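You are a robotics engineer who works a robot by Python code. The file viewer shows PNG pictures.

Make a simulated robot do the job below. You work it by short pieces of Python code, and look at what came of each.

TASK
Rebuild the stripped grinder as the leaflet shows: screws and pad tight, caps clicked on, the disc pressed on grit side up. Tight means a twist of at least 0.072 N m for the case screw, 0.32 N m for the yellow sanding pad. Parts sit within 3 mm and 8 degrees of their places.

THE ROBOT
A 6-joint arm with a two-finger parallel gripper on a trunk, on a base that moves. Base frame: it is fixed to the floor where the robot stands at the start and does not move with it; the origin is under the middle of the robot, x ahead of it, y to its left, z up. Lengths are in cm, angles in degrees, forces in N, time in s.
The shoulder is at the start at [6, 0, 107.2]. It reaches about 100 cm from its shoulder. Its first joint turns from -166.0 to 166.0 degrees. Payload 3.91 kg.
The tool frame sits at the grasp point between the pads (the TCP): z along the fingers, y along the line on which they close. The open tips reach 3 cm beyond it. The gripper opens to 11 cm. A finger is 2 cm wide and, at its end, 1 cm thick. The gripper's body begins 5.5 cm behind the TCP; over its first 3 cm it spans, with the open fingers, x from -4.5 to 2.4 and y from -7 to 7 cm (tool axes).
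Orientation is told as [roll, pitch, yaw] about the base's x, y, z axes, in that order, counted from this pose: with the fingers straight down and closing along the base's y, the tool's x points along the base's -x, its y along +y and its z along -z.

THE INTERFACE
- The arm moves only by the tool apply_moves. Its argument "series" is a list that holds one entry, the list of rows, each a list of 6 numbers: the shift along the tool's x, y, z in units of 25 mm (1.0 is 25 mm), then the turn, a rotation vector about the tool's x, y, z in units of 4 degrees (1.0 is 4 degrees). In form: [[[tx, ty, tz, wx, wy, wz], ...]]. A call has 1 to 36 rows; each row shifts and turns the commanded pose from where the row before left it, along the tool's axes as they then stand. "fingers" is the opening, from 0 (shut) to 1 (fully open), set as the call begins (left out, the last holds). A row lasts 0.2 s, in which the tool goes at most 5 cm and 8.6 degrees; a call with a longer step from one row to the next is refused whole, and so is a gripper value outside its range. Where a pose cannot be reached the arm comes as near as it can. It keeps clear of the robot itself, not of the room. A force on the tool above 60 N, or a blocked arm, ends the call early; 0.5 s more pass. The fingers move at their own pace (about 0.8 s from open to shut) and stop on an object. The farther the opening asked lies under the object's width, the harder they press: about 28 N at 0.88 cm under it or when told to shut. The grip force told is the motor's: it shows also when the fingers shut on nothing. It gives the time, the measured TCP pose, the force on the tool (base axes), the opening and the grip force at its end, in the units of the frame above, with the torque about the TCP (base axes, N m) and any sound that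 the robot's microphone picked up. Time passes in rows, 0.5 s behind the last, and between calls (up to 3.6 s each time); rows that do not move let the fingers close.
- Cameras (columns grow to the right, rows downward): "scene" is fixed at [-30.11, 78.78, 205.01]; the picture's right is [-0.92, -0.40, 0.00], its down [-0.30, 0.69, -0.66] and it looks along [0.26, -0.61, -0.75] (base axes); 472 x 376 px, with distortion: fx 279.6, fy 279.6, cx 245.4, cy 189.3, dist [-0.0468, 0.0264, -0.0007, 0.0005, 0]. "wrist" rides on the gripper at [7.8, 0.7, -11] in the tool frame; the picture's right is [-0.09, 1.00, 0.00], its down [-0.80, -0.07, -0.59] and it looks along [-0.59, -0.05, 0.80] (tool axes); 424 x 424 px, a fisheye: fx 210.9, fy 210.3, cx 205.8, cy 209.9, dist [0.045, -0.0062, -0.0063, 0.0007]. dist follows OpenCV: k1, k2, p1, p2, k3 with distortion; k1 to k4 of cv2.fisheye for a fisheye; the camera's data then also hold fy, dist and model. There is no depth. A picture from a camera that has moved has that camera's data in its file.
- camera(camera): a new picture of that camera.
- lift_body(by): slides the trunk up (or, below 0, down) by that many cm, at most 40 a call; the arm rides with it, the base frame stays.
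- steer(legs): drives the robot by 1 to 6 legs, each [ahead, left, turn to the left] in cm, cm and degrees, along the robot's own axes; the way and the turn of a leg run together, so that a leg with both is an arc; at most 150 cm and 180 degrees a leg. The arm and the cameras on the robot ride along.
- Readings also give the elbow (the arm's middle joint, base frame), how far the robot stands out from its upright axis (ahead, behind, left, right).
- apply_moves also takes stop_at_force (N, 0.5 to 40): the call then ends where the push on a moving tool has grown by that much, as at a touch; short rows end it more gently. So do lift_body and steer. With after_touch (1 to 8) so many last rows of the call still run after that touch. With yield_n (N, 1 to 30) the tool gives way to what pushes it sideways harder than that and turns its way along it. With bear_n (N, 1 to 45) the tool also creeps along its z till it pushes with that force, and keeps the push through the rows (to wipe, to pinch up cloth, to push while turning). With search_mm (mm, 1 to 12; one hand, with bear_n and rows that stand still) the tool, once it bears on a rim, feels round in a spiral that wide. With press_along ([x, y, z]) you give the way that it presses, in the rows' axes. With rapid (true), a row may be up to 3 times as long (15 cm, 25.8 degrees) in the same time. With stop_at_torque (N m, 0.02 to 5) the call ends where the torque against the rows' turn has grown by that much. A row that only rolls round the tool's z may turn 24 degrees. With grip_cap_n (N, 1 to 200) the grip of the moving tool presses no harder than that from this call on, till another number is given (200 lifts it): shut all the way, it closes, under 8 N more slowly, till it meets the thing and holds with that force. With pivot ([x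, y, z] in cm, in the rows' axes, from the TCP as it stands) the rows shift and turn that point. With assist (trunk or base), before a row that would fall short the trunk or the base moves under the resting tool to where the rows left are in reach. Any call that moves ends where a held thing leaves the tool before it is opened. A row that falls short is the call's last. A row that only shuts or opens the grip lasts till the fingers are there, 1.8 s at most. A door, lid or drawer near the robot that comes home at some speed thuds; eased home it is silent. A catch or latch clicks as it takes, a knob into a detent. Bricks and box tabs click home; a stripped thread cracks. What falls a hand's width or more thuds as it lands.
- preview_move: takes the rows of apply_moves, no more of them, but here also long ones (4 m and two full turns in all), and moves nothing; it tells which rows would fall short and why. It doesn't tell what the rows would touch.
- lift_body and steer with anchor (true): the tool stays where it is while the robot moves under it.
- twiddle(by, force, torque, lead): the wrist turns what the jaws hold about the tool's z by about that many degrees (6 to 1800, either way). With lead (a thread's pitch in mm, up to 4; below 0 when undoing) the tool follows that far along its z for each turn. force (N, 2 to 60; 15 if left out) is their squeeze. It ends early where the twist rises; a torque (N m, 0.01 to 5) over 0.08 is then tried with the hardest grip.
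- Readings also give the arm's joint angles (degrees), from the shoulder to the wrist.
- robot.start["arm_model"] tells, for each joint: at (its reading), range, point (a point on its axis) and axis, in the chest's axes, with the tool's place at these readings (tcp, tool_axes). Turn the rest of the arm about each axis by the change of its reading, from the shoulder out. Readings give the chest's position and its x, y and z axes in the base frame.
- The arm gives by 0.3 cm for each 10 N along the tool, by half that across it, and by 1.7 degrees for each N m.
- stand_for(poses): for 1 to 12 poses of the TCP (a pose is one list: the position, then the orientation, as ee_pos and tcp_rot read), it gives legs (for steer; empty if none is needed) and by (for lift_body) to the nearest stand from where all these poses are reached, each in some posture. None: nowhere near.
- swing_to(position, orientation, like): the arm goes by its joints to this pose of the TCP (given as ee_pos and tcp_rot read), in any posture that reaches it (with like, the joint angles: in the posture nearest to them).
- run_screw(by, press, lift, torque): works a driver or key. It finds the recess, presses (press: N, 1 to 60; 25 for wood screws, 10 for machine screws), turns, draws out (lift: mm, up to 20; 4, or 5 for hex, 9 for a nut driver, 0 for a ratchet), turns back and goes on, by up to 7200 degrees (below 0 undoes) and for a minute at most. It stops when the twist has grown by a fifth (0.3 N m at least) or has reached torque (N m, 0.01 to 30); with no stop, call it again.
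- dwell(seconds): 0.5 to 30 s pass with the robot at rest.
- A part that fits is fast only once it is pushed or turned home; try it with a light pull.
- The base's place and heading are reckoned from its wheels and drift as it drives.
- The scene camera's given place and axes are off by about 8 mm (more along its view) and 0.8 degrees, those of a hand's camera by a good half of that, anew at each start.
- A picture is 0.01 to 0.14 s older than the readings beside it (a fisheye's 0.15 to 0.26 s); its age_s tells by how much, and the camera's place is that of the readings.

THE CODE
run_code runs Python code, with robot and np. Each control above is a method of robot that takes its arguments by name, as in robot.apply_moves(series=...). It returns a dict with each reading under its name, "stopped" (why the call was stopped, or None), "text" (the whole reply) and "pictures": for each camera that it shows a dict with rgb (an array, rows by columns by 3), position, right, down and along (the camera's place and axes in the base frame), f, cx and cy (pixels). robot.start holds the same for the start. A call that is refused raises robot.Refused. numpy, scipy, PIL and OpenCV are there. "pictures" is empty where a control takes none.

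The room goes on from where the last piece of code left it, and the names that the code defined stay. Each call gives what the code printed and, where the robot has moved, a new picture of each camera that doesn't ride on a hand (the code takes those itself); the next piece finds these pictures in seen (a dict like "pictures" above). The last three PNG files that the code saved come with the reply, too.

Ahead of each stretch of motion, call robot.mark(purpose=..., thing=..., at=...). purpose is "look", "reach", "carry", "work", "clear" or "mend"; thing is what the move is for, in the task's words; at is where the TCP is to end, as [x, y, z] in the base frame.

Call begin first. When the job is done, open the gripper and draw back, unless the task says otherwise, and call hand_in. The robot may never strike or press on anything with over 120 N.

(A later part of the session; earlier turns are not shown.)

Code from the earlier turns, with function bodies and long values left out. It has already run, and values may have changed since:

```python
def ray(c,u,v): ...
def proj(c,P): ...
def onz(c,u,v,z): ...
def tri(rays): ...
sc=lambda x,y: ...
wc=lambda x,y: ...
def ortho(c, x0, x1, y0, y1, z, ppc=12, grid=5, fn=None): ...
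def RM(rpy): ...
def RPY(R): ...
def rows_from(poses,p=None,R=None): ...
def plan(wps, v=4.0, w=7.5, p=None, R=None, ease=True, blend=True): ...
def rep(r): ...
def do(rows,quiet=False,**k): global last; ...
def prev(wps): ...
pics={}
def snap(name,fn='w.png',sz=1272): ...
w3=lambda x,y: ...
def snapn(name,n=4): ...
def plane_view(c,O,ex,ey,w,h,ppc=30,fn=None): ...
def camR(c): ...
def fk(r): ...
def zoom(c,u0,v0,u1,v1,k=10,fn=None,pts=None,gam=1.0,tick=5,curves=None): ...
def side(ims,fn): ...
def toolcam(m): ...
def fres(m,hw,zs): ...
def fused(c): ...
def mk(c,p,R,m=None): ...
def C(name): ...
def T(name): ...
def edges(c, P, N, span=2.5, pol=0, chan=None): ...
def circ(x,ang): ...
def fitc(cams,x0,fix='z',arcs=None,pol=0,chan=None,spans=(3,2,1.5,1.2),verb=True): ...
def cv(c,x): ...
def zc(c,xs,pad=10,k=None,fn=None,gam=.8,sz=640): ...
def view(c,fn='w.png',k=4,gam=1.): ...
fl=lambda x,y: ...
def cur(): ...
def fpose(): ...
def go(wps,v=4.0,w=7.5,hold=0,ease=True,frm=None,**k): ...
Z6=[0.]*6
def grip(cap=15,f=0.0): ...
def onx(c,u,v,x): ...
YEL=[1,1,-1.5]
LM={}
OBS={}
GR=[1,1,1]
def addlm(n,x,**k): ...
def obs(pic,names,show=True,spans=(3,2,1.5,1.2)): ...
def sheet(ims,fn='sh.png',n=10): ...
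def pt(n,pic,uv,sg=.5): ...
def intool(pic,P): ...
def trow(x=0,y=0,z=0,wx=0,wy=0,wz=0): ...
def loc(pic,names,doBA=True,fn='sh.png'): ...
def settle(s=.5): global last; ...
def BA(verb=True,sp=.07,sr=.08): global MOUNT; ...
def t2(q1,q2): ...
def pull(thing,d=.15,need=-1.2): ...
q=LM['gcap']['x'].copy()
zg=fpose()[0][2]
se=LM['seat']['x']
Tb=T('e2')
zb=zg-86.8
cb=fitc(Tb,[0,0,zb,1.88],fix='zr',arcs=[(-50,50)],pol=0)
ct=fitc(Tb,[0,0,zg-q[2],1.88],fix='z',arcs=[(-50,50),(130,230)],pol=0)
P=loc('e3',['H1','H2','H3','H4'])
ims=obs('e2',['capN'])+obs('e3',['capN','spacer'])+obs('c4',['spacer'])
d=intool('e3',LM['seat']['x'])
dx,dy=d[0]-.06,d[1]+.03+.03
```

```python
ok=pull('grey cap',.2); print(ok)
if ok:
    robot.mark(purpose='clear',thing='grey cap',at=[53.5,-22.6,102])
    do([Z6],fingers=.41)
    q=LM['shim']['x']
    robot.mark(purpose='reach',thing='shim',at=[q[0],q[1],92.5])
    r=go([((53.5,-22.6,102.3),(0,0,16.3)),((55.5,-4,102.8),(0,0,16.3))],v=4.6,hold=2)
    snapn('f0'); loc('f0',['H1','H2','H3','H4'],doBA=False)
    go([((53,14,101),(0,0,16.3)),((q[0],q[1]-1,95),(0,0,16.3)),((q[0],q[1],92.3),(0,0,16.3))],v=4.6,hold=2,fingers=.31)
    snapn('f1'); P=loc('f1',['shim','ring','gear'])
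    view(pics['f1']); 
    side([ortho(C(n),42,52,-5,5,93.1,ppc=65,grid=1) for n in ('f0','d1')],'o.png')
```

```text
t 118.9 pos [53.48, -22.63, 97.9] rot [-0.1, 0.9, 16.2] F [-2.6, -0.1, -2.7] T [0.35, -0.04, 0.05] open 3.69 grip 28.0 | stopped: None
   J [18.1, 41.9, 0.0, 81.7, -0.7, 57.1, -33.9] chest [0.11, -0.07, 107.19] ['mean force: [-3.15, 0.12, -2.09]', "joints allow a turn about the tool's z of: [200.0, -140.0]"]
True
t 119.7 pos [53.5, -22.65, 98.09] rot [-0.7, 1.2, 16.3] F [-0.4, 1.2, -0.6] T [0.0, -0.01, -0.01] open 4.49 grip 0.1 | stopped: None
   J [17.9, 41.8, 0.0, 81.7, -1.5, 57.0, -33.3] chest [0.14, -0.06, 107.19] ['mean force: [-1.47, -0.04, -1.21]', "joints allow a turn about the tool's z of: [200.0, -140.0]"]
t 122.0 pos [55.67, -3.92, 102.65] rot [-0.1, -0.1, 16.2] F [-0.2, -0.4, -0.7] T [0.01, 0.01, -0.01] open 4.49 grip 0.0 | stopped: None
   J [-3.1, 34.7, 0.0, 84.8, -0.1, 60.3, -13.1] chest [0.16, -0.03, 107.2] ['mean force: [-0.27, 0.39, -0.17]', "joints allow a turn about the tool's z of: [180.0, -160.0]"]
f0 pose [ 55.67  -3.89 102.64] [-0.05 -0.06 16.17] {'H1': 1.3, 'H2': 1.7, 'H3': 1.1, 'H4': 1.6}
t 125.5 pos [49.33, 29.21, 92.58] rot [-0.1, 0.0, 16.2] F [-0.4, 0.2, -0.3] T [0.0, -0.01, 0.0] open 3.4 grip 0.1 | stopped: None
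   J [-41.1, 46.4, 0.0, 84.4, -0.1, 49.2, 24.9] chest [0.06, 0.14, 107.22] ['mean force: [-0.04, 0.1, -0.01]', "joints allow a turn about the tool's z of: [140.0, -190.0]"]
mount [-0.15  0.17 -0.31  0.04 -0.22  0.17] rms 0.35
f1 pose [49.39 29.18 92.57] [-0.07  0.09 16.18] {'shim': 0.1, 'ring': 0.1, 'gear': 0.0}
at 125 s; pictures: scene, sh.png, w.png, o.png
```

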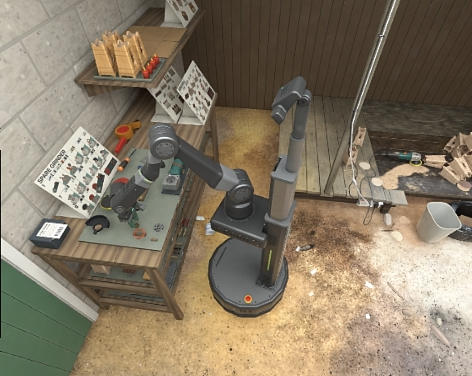

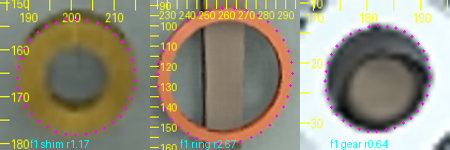

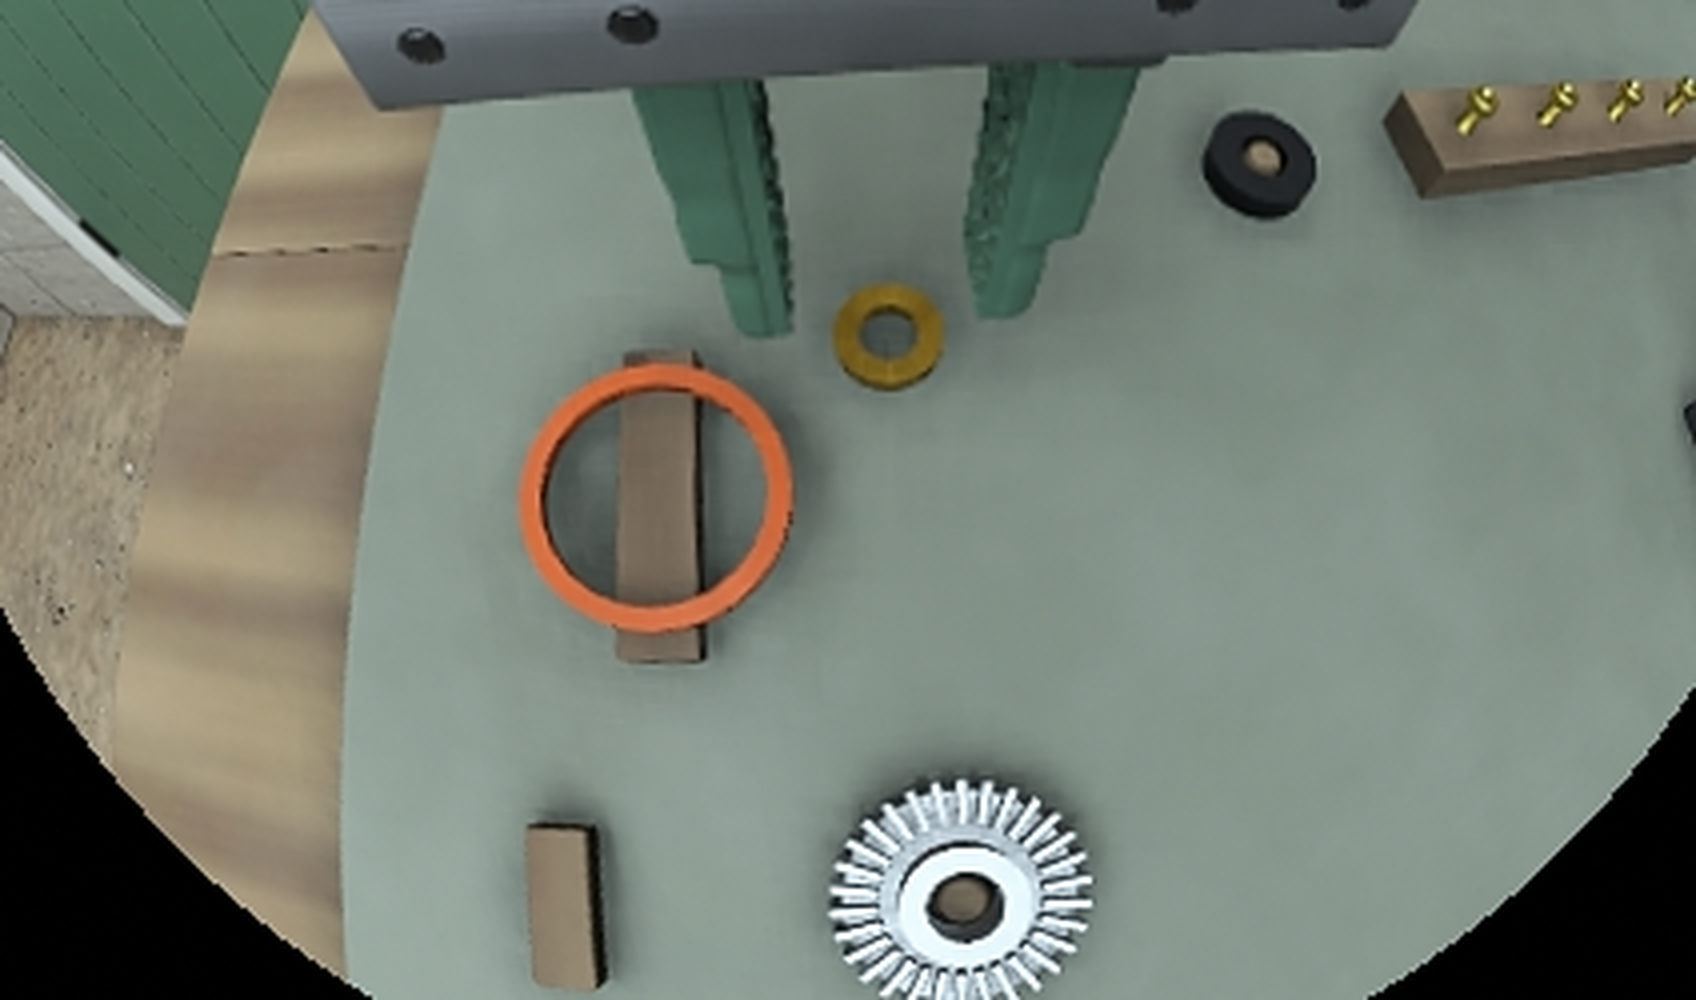

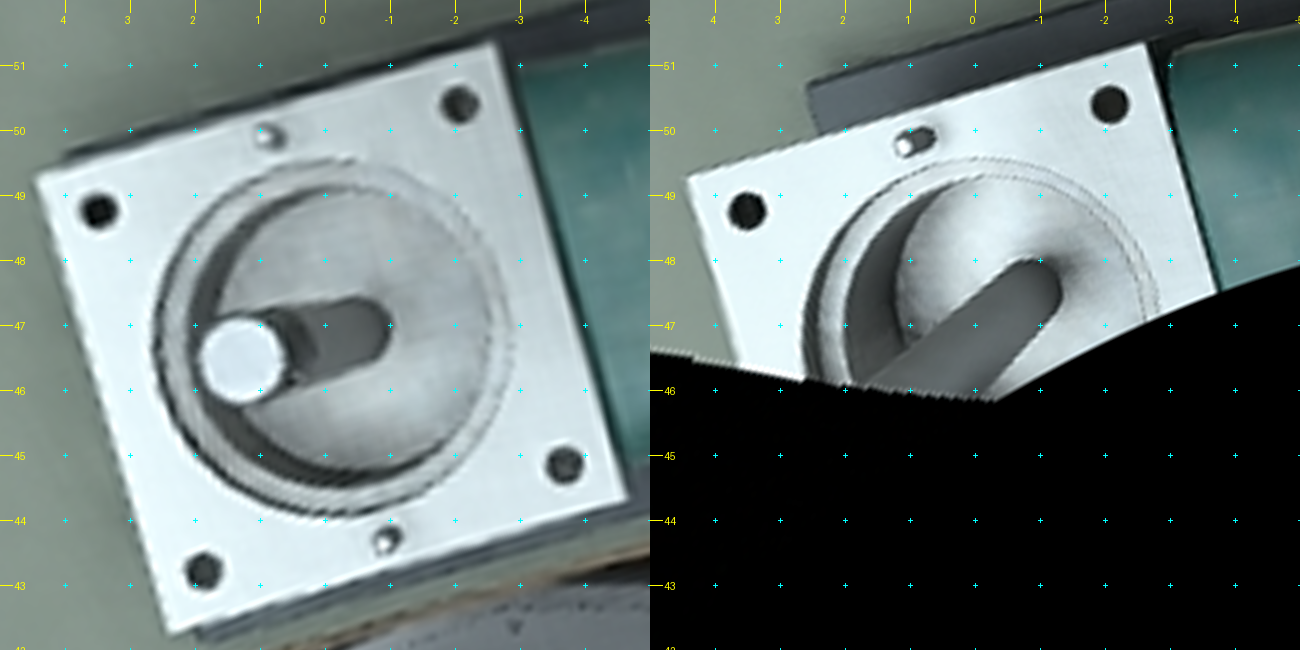

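```python
cen=np.mean([LM[n]['x'][:3] for n in('H1','H2','H3','H4')],0); print('centre',cen)
addlm('spt',[*LM['spt']['x'][:3],.5],pol=-1,chan=GR)
ims=[]
for n in ('f0','b3','d2','d6','c4'): ims+=obs(n,['spt'])
sheet(ims); BA(verb=False); print(LM['spt']['x'])
g=fitc([C('f0'),C('d1')],[cen[0],cen[1],93.1,2.77],fix='z',arcs=[[(60,200)],[(0,90)]],pol=1,chan=GR,spans=(1.5,1.2))
fl_=fitc([C('f0'),C('d1')],[cen[0],cen[1],91.2,2.3],fix='xy',arcs=[[(40,180)],[(20,80)]],pol=-1,chan=GR,spans=(3,2,1.2))
P=C('f1')['pose']; q=LM['shim']['x'].copy(); print(q)
robot.mark(purpose='reach',thing='shim',at=[q[0],q[1],90])
rows=rows_from([(np.array([q[0],q[1],z]),RM((0,0,16.3))) for z in (92,91.4,90.9,90.5,90.3,90.1,89.9,89.7,89.5)],*P)
r=do(rows,stop_at_force=3)
```

```text
centre [46.8  -0.11 93.13]
mount [-0.15  0.16 -0.31  0.02 -0.21  0.16] rms 0.36
[46.82 -0.15 97.74  0.5 ]
circle [46.794, -0.115, 93.1, 2.772] med res px 0.08
circle [46.798, -0.115, 91.485, 2.298] med res px 0.15
[49.38 28.95 87.35  1.25]
t 127.5 pos [49.18, 28.75, 90.18] rot [-0.1, 0.0, 16.8] F [-0.9, -0.2, 1.1] T [0.03, 0.03, 0.01] open 3.38 grip 0.7 | stopped: stopped in row 7: the force on the tool changed by as much as was asked; the commanded pose now lies on the row's line, as far along as the tool got
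   J [-40.8, 48.5, 0.0, 85.5, -0.1, 45.9, 24.1] chest [0.06, 0.14, 107.21] ["joints allow a turn about the tool's z of: [140.0, -190.0]", "stopped in row 7: the force on the tool changed by as much as was asked; the commanded pose now lies on the row's line, as far along as the tool got"]
at 127 s; pictures: scene, sh.png
```

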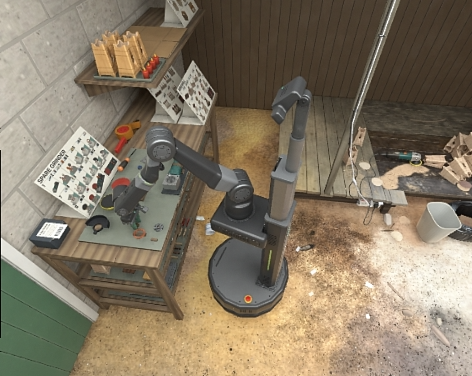

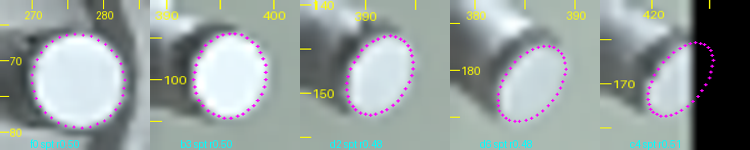

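```python
del OBS['c4']['spt']
snapn('f2'); P=loc('f2',['shim','ring','gear']); print(intool('f2',LM['shim']['x']))
zoom(pics['f2'],150,140,255,215,9,'z.png',gam=.7)
```

```text
mount [-0.14  0.16 -0.3   0.01 -0.23  0.17] rms 0.36
f2 pose [49.22 28.71 90.18] [-0.1   0.01 16.73] {'shim': 0.1, 'ring': 0.0, 'gear': 0.1}
[-0.23  0.19  2.85]
at 127 s; pictures: sh.png, z.png
```

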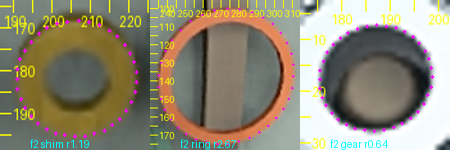

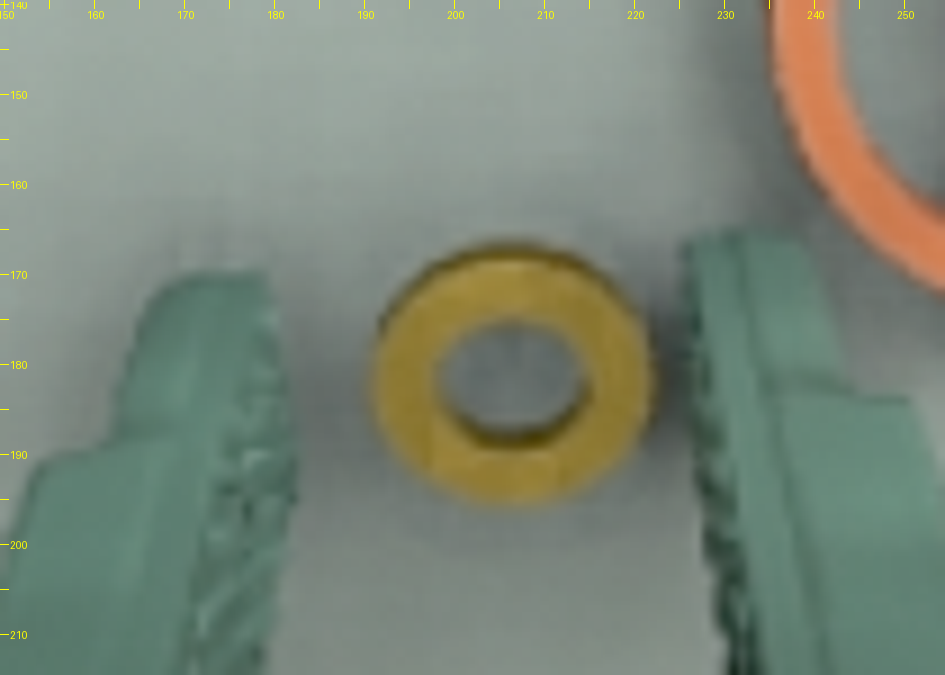

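```python
r=grip(10)
cen=np.mean([LM[n]['x'][:3] for n in('H1','H2','H3','H4')],0)
if r['opening']>2:
    robot.mark(purpose='carry',thing='shim',at=[cen[0],cen[1],102.2])
    p=cur()[0]
    go([((p[0],p[1]-.2,93),(0,0,16.3)),((48,14,102),(0,0,16.3)),((cen[0]-.2,cen[1]+1,102.8),(0,0,16.3)),((cen[0]-.2,cen[1],102.0),(0,0,16.3))],v=4,hold=2)
    snapn('f3'); view(pics['f3'])
    zoom(pics['f3'],150,110,255,215,9,'z.png',gam=.7,curves=[cv(C('f3'),LM['spt']['x'])])
```

```text
t 128.8 pos [49.18, 28.59, 90.31] rot [-0.2, 0.0, 16.8] F [0.7, -0.2, -0.3] T [0.01, 0.02, 0.03] open 2.29 grip 8.0 | stopped: None
   J [-40.8, 48.5, 0.0, 85.6, -0.3, 45.9, 24.2] chest [0.06, 0.14, 107.22] ['mean force: [0.18, -0.08, -0.13]', "joints allow a turn about the tool's z of: [140.0, -190.0]"]
t 131.7 pos [46.37, -0.06, 101.69] rot [0.3, 0.1, 16.3] F [0.0, -0.4, -0.6] T [0.01, -0.01, 0.01] open 2.28 grip 8.0 | stopped: None
   J [-9.0, 25.7, 0.0, 101.4, 0.3, 53.0, -7.4] chest [-0.04, -0.02, 107.16] ['mean force: [0.14, -0.2, -0.49]', "joints allow a turn about the tool's z of: [180.0, -160.0]"]
at 132 s; pictures: scene, w.png, z.png
```

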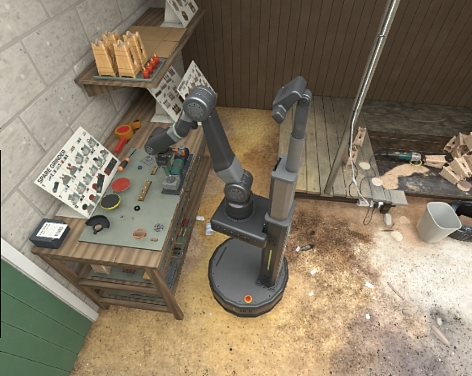

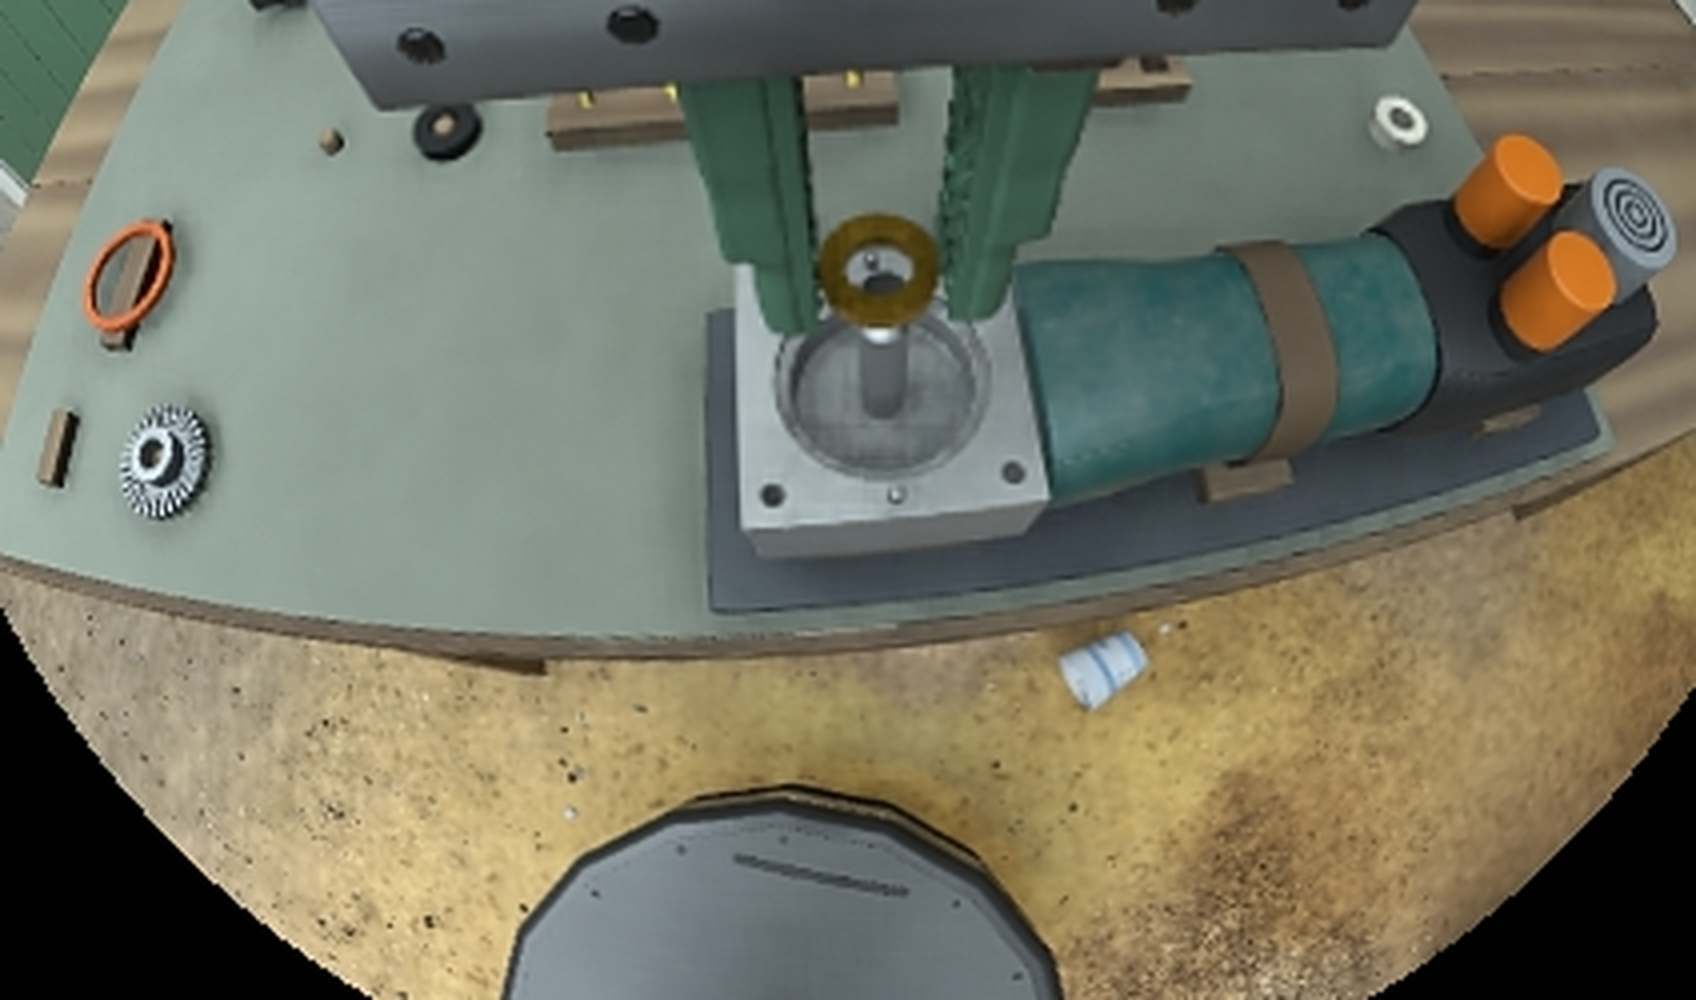

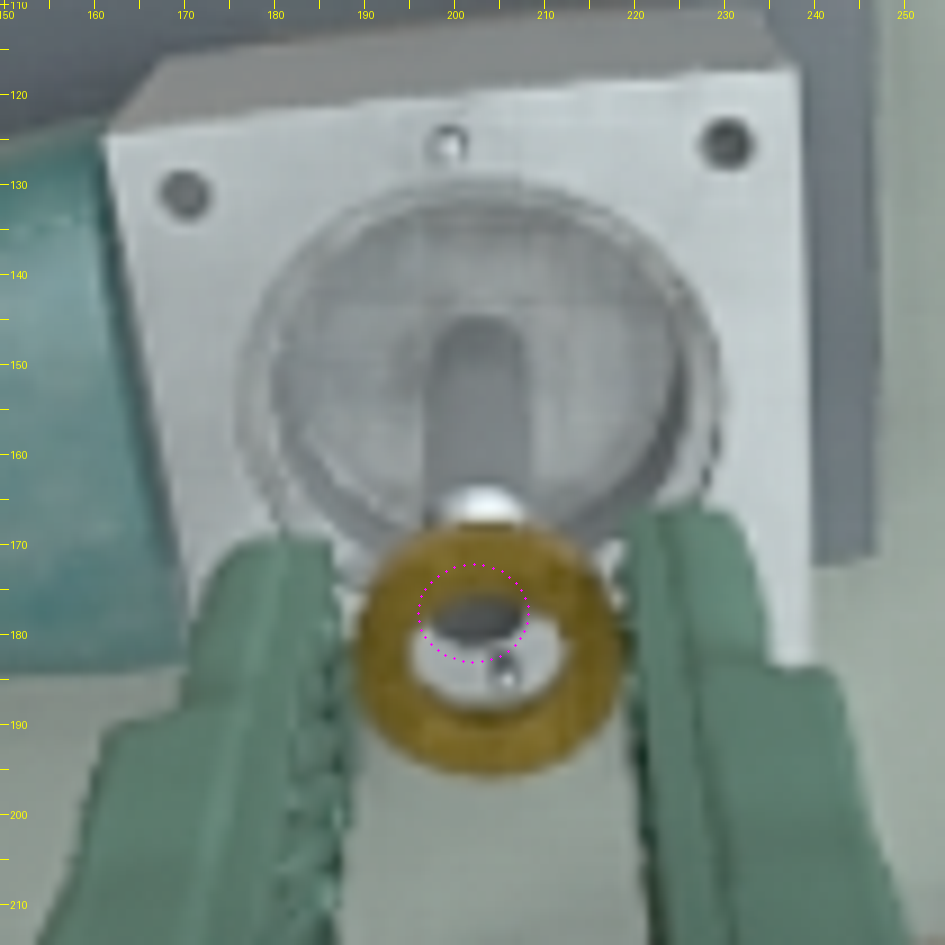

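```python
P=loc('f3',['H3','H4','spacer','ring','gear'])
Tb=T('f3')
sh=fitc(Tb,[-.23,0,2.85,1.19],fix='z',arcs=[(110,250)],pol=1,chan=GR)
sh=fitc(Tb,[-.23,0,2.85,1.19],fix='zr',arcs=[(110,250)],pol=1,chan=GR)
bi=fitc(Tb,[-.23,0,2.85,.62],fix='z',arcs=[(-60,60),(120,240)],pol=1,chan=YEL,spans=(1.5,1))
cen=np.mean([LM[n]['x'][:3] for n in('H1','H2','H3','H4')],0)
ax=lambda z:np.array([cen[0],cen[1],z])
print(intool('f3',LM['spt']['x']),intool('f3',ax(97.74)),intool('f3',ax(93.1)))
st=fitc(Tb,[*intool('f3',ax(97.74)),.5],fix='zr',arcs=[(130,230)],pol=1,chan=GR,spans=(2,1.2))
zoom(pics['f3'],180,140,230,205,14,'z.png',gam=.7,curves=[cv(Tb,st),cv(Tb,sh),cv(Tb,bi)])
```

```text
mount [-0.13  0.18 -0.29  0.09 -0.29  0.15] rms 0.36
f3 pose [ 46.44  -0.09 101.78] [ 0.31  0.09 16.28] {'H3': 0.0, 'H4': 0.1, 'spacer': 0.2, 'ring': 0.0, 'gear': 0.0}
circle [-0.274, -0.025, 2.85, 1.196] med res px 0.13
circle [-0.281, -0.025, 2.85, 1.19] med res px 0.11
circle [-0.269, -0.011, 2.85, 0.641] med res px 0.11
[-0.35 -0.18  4.07] [-0.35 -0.14  4.04] [-0.36 -0.17  8.68]
circle [-0.283, -0.143, 4.041, 0.5] med res px 0.12
at 132 s; pictures: sh.png, z.png
```

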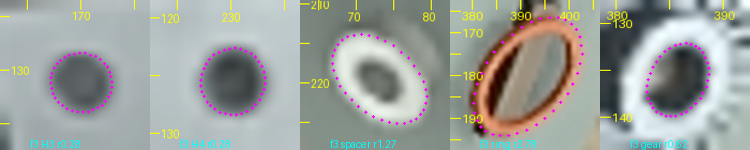

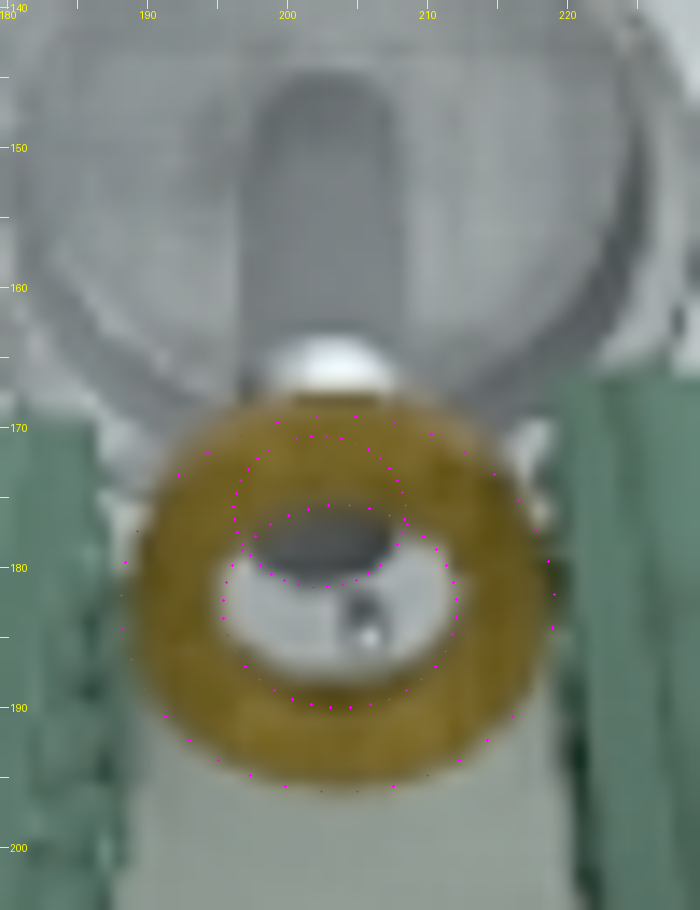

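```python
robot.mark(purpose='carry',thing='shim',at=[46.55,-0.2,101.1])
r=do([trow(-.04,-.11,.35),trow(0,0,.3),Z6,Z6])
def axis_in(pic,names,z=97.74,**k):
    P=loc(pic,names,**k); cen=np.mean([LM[n]['x'][:3] for n in('H1','H2','H3','H4')],0)
    d=intool(pic,[cen[0],cen[1],z]); print('axis in tool',d,'at case top',intool(pic,cen)); return d
snapn('f4'); d=axis_in('f4',['H3','H4','spacer','ring','gear'])
zoom(pics['f4'],180,140,230,205,12,'z.png',gam=.7,curves=[cv(T('f4'),[*d,.5])])
```

```text
t 132.5 pos [46.47, -0.27, 101.25] rot [0.3, 0.1, 16.3] F [-0.4, -0.6, -0.1] T [-0.05, 0.01, 0.0] open 2.28 grip 7.8 | stopped: None
   J [-8.7, 26.6, 0.0, 101.6, 0.3, 52.0, -7.7] chest [-0.04, -0.02, 107.16] ['mean force: [-0.31, 0.07, -0.15]', "joints allow a turn about the tool's z of: [180.0, -160.0]"]
mount [-0.13  0.18 -0.29  0.09 -0.29  0.15] rms 0.36
f4 pose [ 46.6   -0.25 101.15] [ 0.27  0.13 16.25] {'H3': 0.1, 'H4': 0.0, 'spacer': 0.1, 'ring': 0.1, 'gear': 0.0}
axis in tool [-0.23  0.07  3.41] at case top [-0.25  0.04  8.07]
at 133 s; pictures: scene, sh.png, z.png
```

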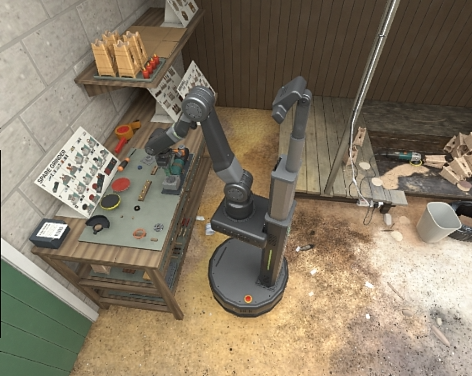

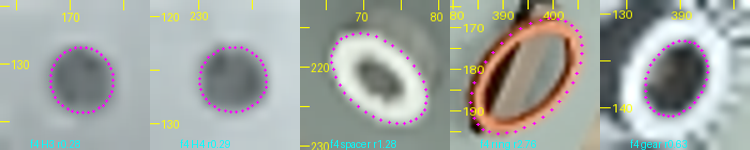

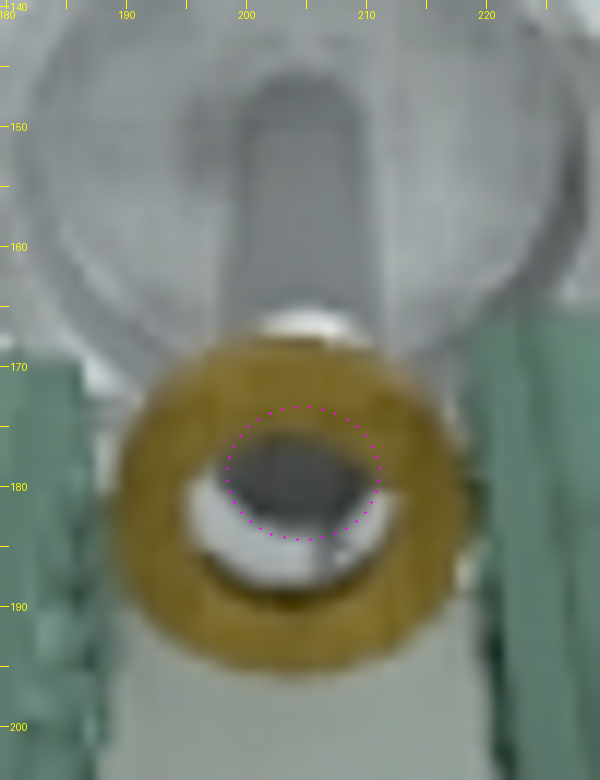

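```python
robot.mark(purpose='carry',thing='shim',at=[46.55,-0.2,96.3])
r=do([trow(.04,.04,.1)]+[trow(0,0,.2)]*4+[trow(0,0,.45)]*8+[trow(0,0,.3)],stop_at_force=3)
snapn('f5'); zoom(pics['f5'],160,130,250,215,9,'z.png',gam=.7)
```

```text
t 134.7 pos [46.43, -0.27, 99.72] rot [0.3, 0.1, 16.3] F [0.5, 0.3, 0.4] T [0.02, 0.0, -0.01] open 2.29 grip 8.5 | stopped: stopped in row 8: the force on the tool changed by as much as was asked; the commanded pose now lies on the row's line, as far along as the tool got
   J [-8.7, 28.0, 0.0, 102.6, 0.4, 49.5, -7.7] chest [-0.03, -0.01, 107.16] ["joints allow a turn about the tool's z of: [180.0, -160.0]", "stopped in row 8: the force on the tool changed by as much as was asked; the commanded pose now lies on the row's line, as far along as the tool got"]
at 135 s; pictures: scene, z.png
```

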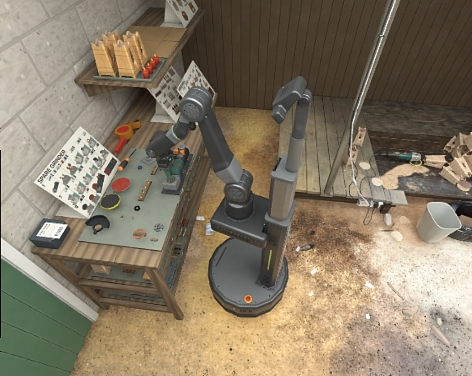

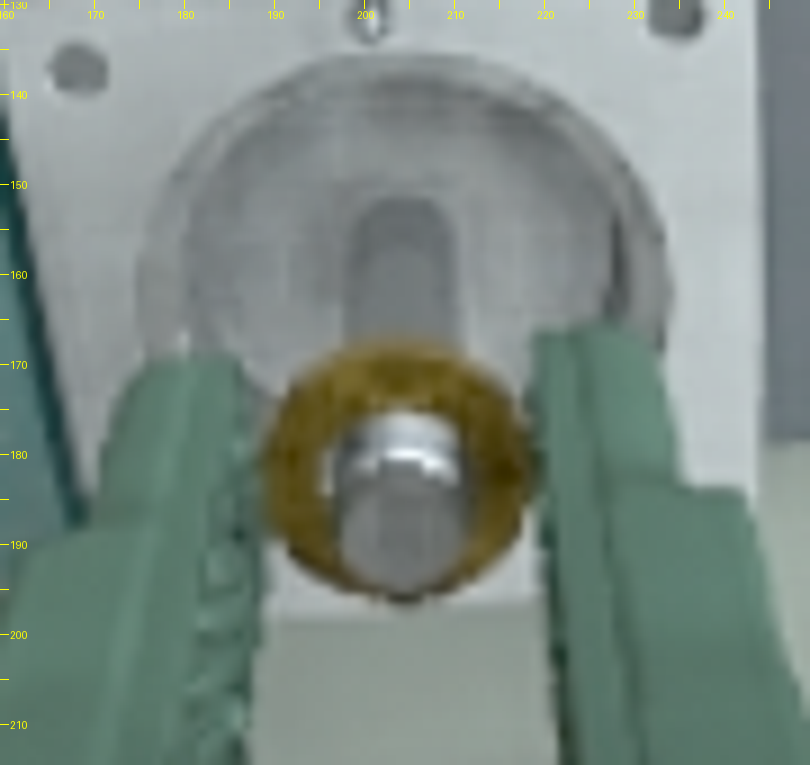

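```python
d=axis_in('f5',['H3','H4','spacer','ring','gear'],z=96.7)
Tb=T('f5'); sh=fitc(Tb,[-.27,0,2.85,1.19],fix='zr',arcs=[(-50,50),(110,140),(220,250)],pol=-1,chan=YEL)
e=d[:2]-np.array([-.275,-.02]); print(e)
r=do([trow(e[0],e[1],0)]+[trow(0,0,.2)]*2+[trow(0,0,.45)]*6+[trow(0,0,.3)],stop_at_force=3)
snapn('f6'); zoom(pics['f6'],160,130,250,215,9,'z.png',gam=.7)
```

```text
mount [-0.13  0.18 -0.29  0.1  -0.28  0.16] rms 0.35
f5 pose [46.47 -0.23 99.73] [ 0.28  0.09 16.24] {'H3': 0.0, 'H4': 0.0, 'spacer': 0.1, 'ring': 0.1, 'gear': 0.1}
axis in tool [-0.36  0.01  3.03] at case top [-0.36 -0.    6.64]
circle [-0.118, 0.02, 2.85, 1.19] med res px 0.38
[-0.08  0.03]
t 137.0 pos [46.66, -0.25, 96.22] rot [0.3, 0.2, 16.3] F [-0.9, 0.2, -0.4] T [-0.01, 0.0, 0.01] open 2.29 grip 8.3 | stopped: None
   J [-8.8, 32.1, 0.0, 104.0, 0.4, 44.1, -7.8] chest [-0.02, -0.02, 107.16] ["joints allow a turn about the tool's z of: [180.0, -160.0]"]
at 137 s; pictures: scene, sh.png, z.png
```

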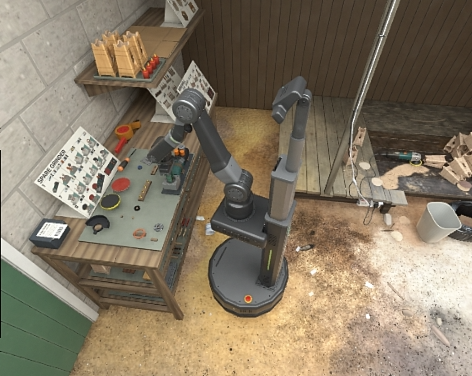

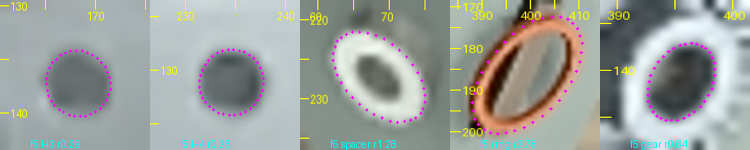

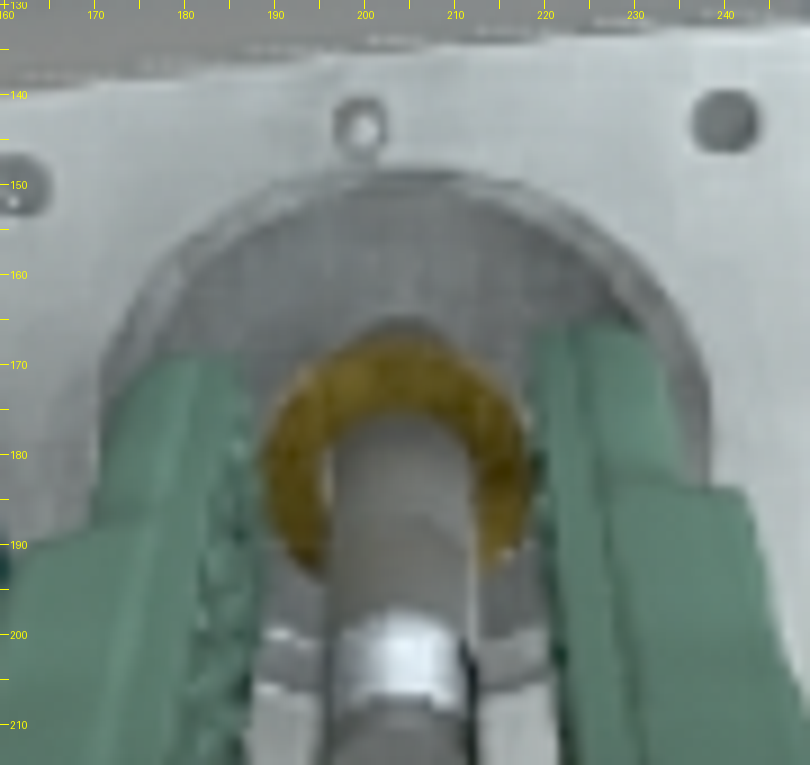

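```python
robot.mark(purpose='clear',thing='shim',at=[46.65,-0.25,102])
do([Z6,Z6],fingers=.3)
snapn('f7'); zoom(pics['f7'],160,130,250,215,9,'z.png',gam=.7)
q=LM['gear']['x']; print(q)
side([ortho(C(n),q[0]-3,q[0]+3,q[1]-3,q[1]+3,88.25,ppc=85,grid=1) for n in ('c2','f2','f3')],'o.png')
```

```text
t 138.0 pos [46.62, -0.22, 96.22] rot [0.4, 0.0, 16.2] F [0.9, 0.4, 0.2] T [0.02, -0.02, -0.01] open 3.03 grip 0.1 | stopped: None
   J [-8.8, 32.0, 0.0, 104.2, 0.5, 43.8, -7.8] chest [-0.02, -0.02, 107.16] ['mean force: [0.47, 0.22, 0.06]', "joints allow a turn about the tool's z of: [180.0, -160.0]"]
[38.54 25.64 88.28  0.62]
at 138 s; pictures: scene, z.png, o.png
```

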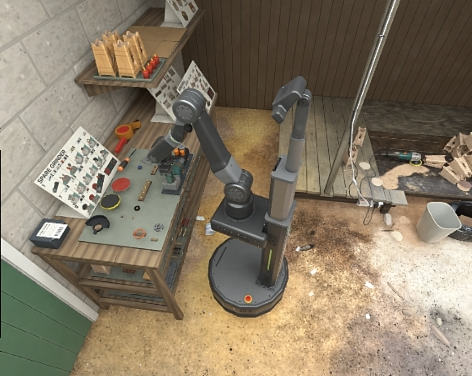

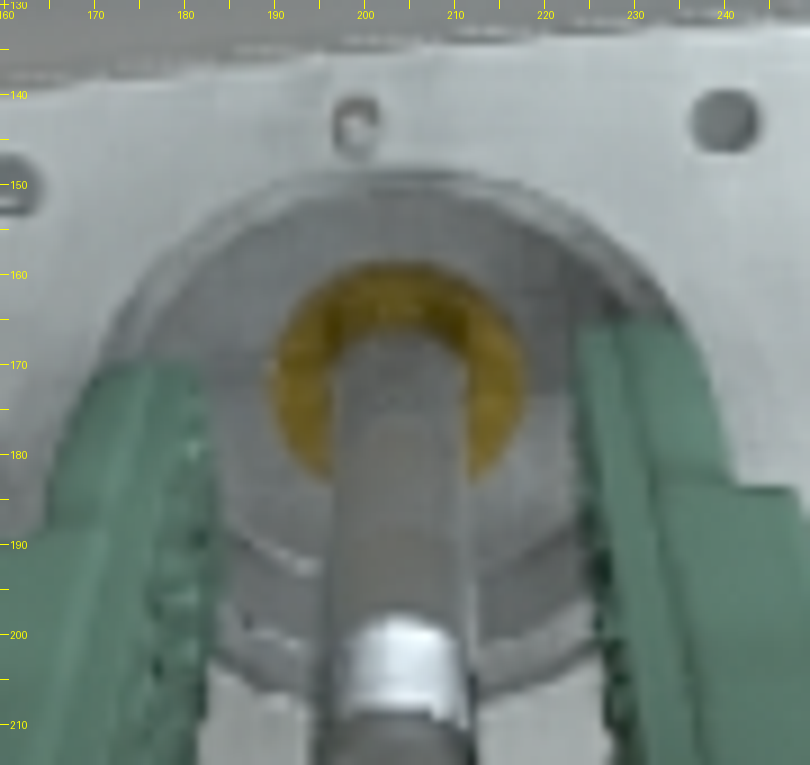

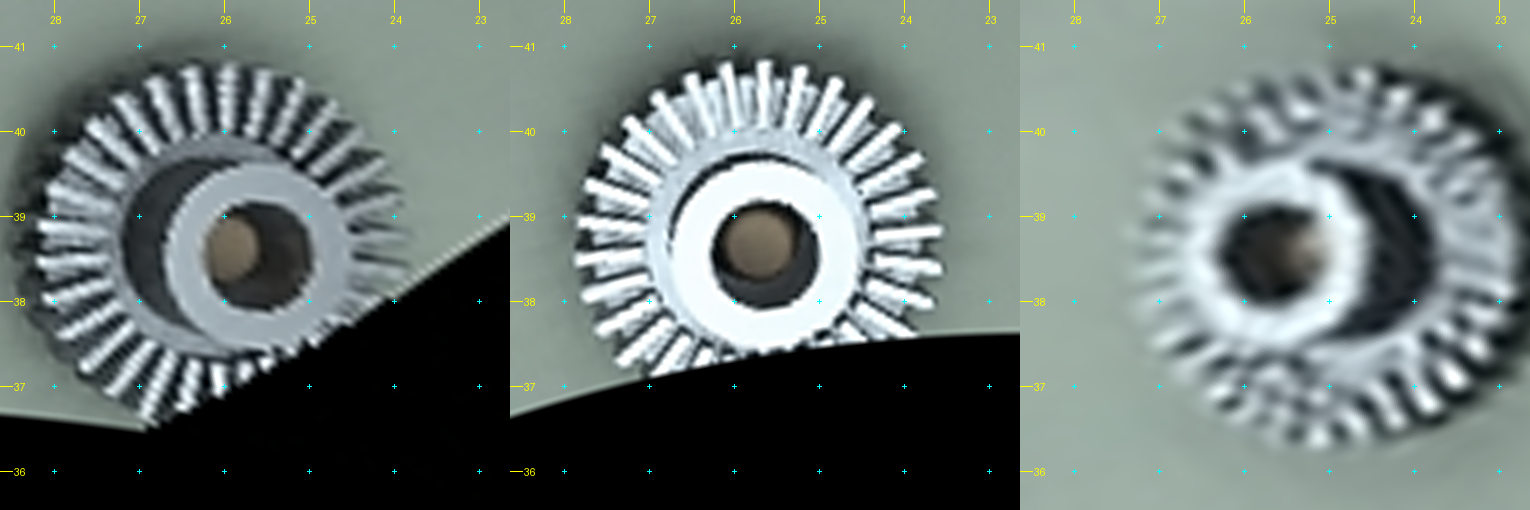

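```python
P=loc('f7',['H4'],doBA=False)
s_=fitc(C('f7'),[cen[0],cen[1],91.8,1.19],fix='xyr',arcs=[(120,270)],pol=-1,chan=YEL)
q=LM['gear']['x']
robot.mark(purpose='reach',thing='gear',at=[q[0],q[1],92.8])
go([((46.62,-.22,102),(0,0,16.3)),((44,8,102),(0,0,16.3)),((q[0]+.3,q[1]-1,95.5),(0,0,16.3)),((q[0],q[1],92.8),(0,0,16.3))],v=4,hold=2,fingers=.3)
snapn('g1'); P=loc('g1',['gear']); print(intool('g1',LM['gear']['x']))
view(pics['g1'])
```

```text
f7 pose [46.56 -0.19 96.22] [ 0.42 -0.02 16.18] {'H4': 0.3}
circle [46.8, -0.115, 91.667, 1.19] med res px 0.23
t 140.7 pos [38.3, 25.74, 92.81] rot [-0.3, 0.1, 16.3] F [0.5, -0.4, -0.1] T [0.02, 0.0, 0.01] open 3.29 grip 0.1 | stopped: None
   J [-47.7, 37.0, 0.0, 104.1, -0.3, 38.9, 31.7] chest [0.16, 0.09, 107.34] ['mean force: [0.32, 0.39, -0.04]', "joints allow a turn about the tool's z of: [140.0, -200.0]"]
mount [-0.13  0.18 -0.29  0.1  -0.28  0.15] rms 0.35
g1 pose [38.35 25.75 92.81] [-0.25  0.06 16.22] {'gear': 0.0}
[-0.16 -0.14  4.53]
at 141 s; pictures: scene, sh.png, w.png
```

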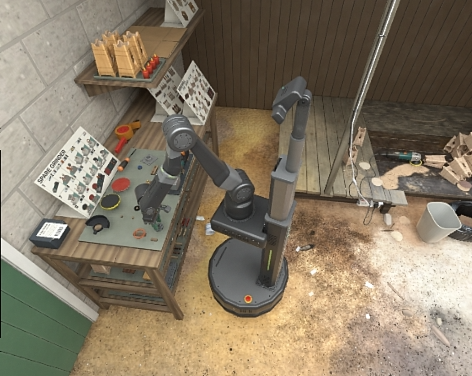

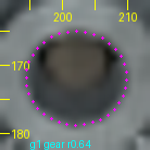

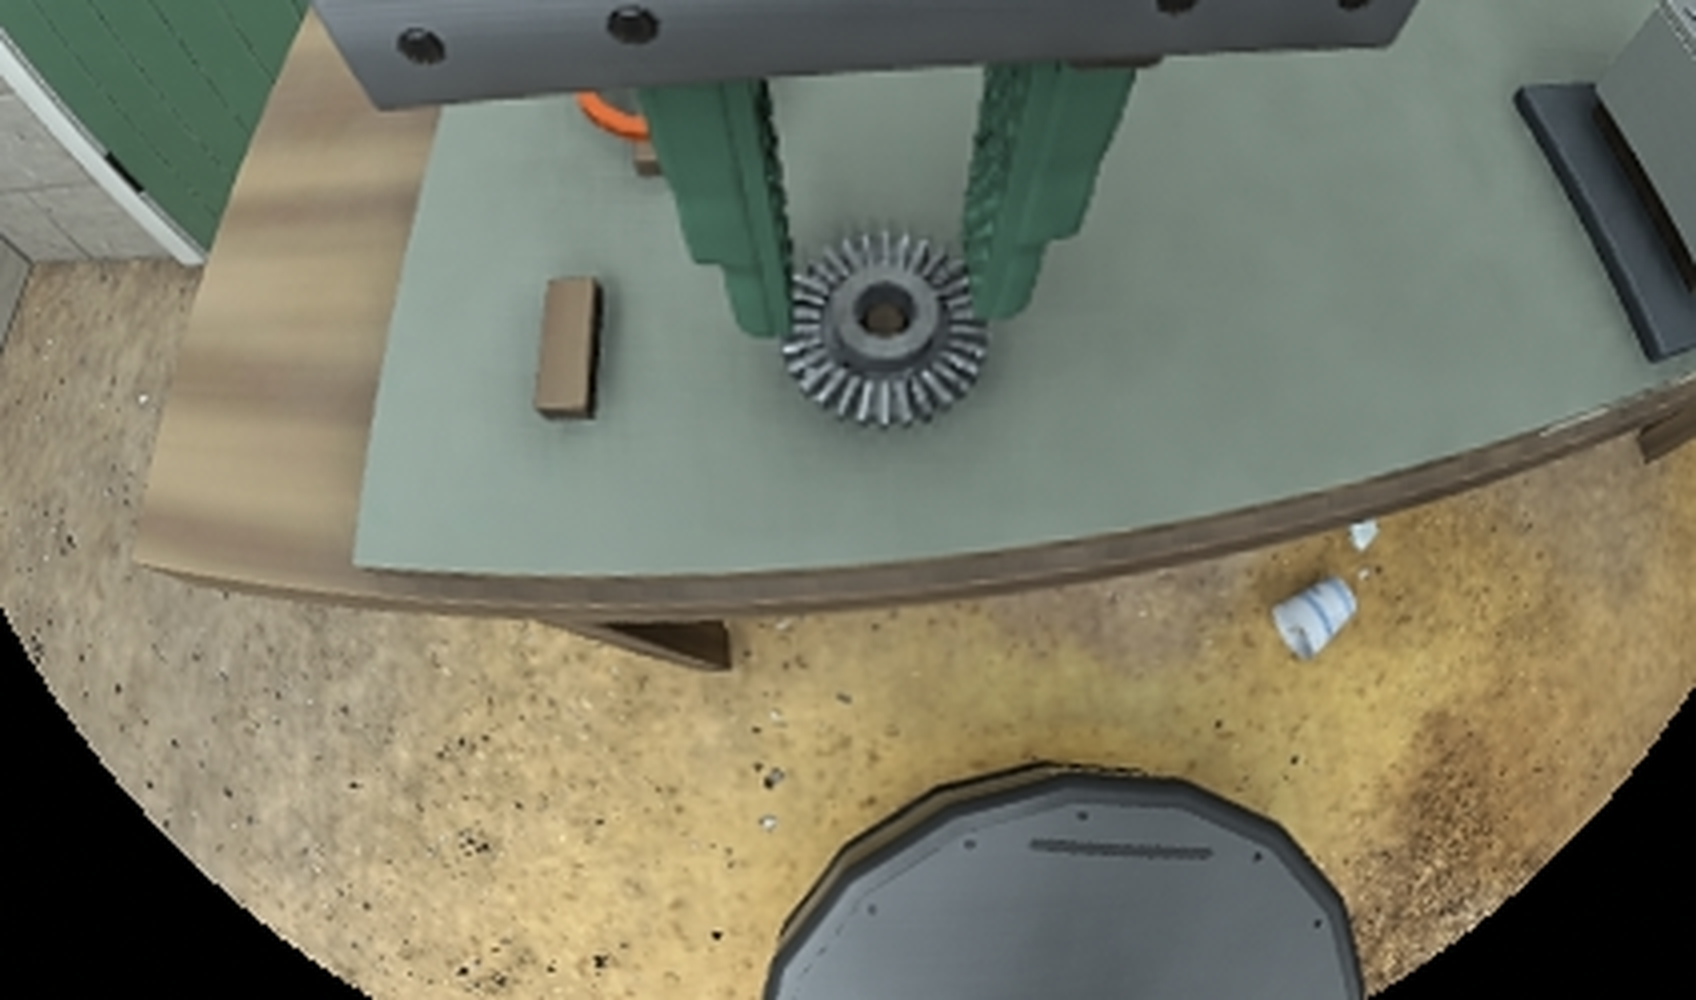

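```python
q=LM['gear']['x'].copy()
robot.mark(purpose='reach',thing='gear',at=[q[0],q[1],90.8])
r=do(rows_from([(np.array([q[0],q[1],z]),RM((0,0,16.3))) for z in (92.2,91.6,91.1,90.8)],*P),stop_at_force=3)
r=grip(20); zg=fpose()[0][2]; print(zg)
if r['opening']>1.9:
    robot.mark(purpose='carry',thing='gear',at=[cen[0],cen[1],102.4])
    go([((q[0],q[1],93.5),(0,0,16.3)),((42,14,102.5),(0,0,16.3)),((cen[0],cen[1]+1,103.3),(0,0,16.3)),((cen[0],cen[1],102.5),(0,0,16.3))],v=4,hold=2)
    snapn('g2'); d=axis_in('g2',['H3','H4','spacer','ring'])
    Tb=T('g2'); gb=fitc(Tb,[0,0,zg-q[2],.64],fix='z',pol=0)
    view(pics['g2'])
    zoom(pics['g2'],160,110,250,215,9,'z.png',gam=.7,curves=[cv(Tb,[*d,.5]),cv(Tb,gb)])
```

```text
t 142.4 pos [38.58, 25.52, 90.98] rot [-0.2, 0.1, 16.3] F [0.2, 0.2, 0.1] T [-0.05, 0.0, -0.03] open 3.29 grip 0.1 | stopped: stopped in row 4: the force on the tool changed by as much as was asked; the commanded pose now lies on the row's line, as far along as the tool got
   J [-47.2, 39.6, 0.0, 104.2, -0.3, 36.4, 31.1] chest [0.17, 0.1, 107.34] ["joints allow a turn about the tool's z of: [140.0, -200.0]", "stopped in row 4: the force on the tool changed by as much as was asked; the commanded pose now lies on the row's line, as far along as the tool got"]
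t 143.9 pos [38.56, 25.51, 90.97] rot [0.0, 0.0, 16.4] F [0.8, 0.2, 1.5] T [0.02, 0.0, 0.01] open 2.17 grip 16.4 | stopped: None
   J [-47.1, 39.5, 0.0, 104.2, 0.0, 36.2, 30.9] chest [0.17, 0.09, 107.34] ['mean force: [0.21, -0.09, 1.25]', "joints allow a turn about the tool's z of: [140.0, -200.0]"]
90.990411369453
t 147.0 pos [46.77, -0.34, 102.44] rot [0.0, 0.0, 16.4] F [0.5, -0.3, -1.2] T [-0.01, -0.03, -0.03] open 2.17 grip 16.6 | stopped: None
   J [-8.8, 25.4, 0.0, 100.6, 0.0, 53.9, -7.5] chest [0.04, 0.05, 107.2] ['mean force: [-0.03, -0.16, -0.99]', "joints allow a turn about the tool's z of: [180.0, -160.0]"]
mount [-0.13  0.18 -0.29  0.1  -0.3   0.15] rms 0.35
g2 pose [ 46.81  -0.22 102.49] [ 0.01 -0.02 16.25] {'H3': 0.1, 'H4': 0.2, 'spacer': 0.1, 'ring': 0.0}
axis in tool [-0.02  0.1   4.75] at case top [-0.02  0.1   9.4 ]
circle [0.102, 0.009, 2.708, 0.636] med res px 0.37
at 147 s; pictures: scene, sh.png, w.png, z.png
```

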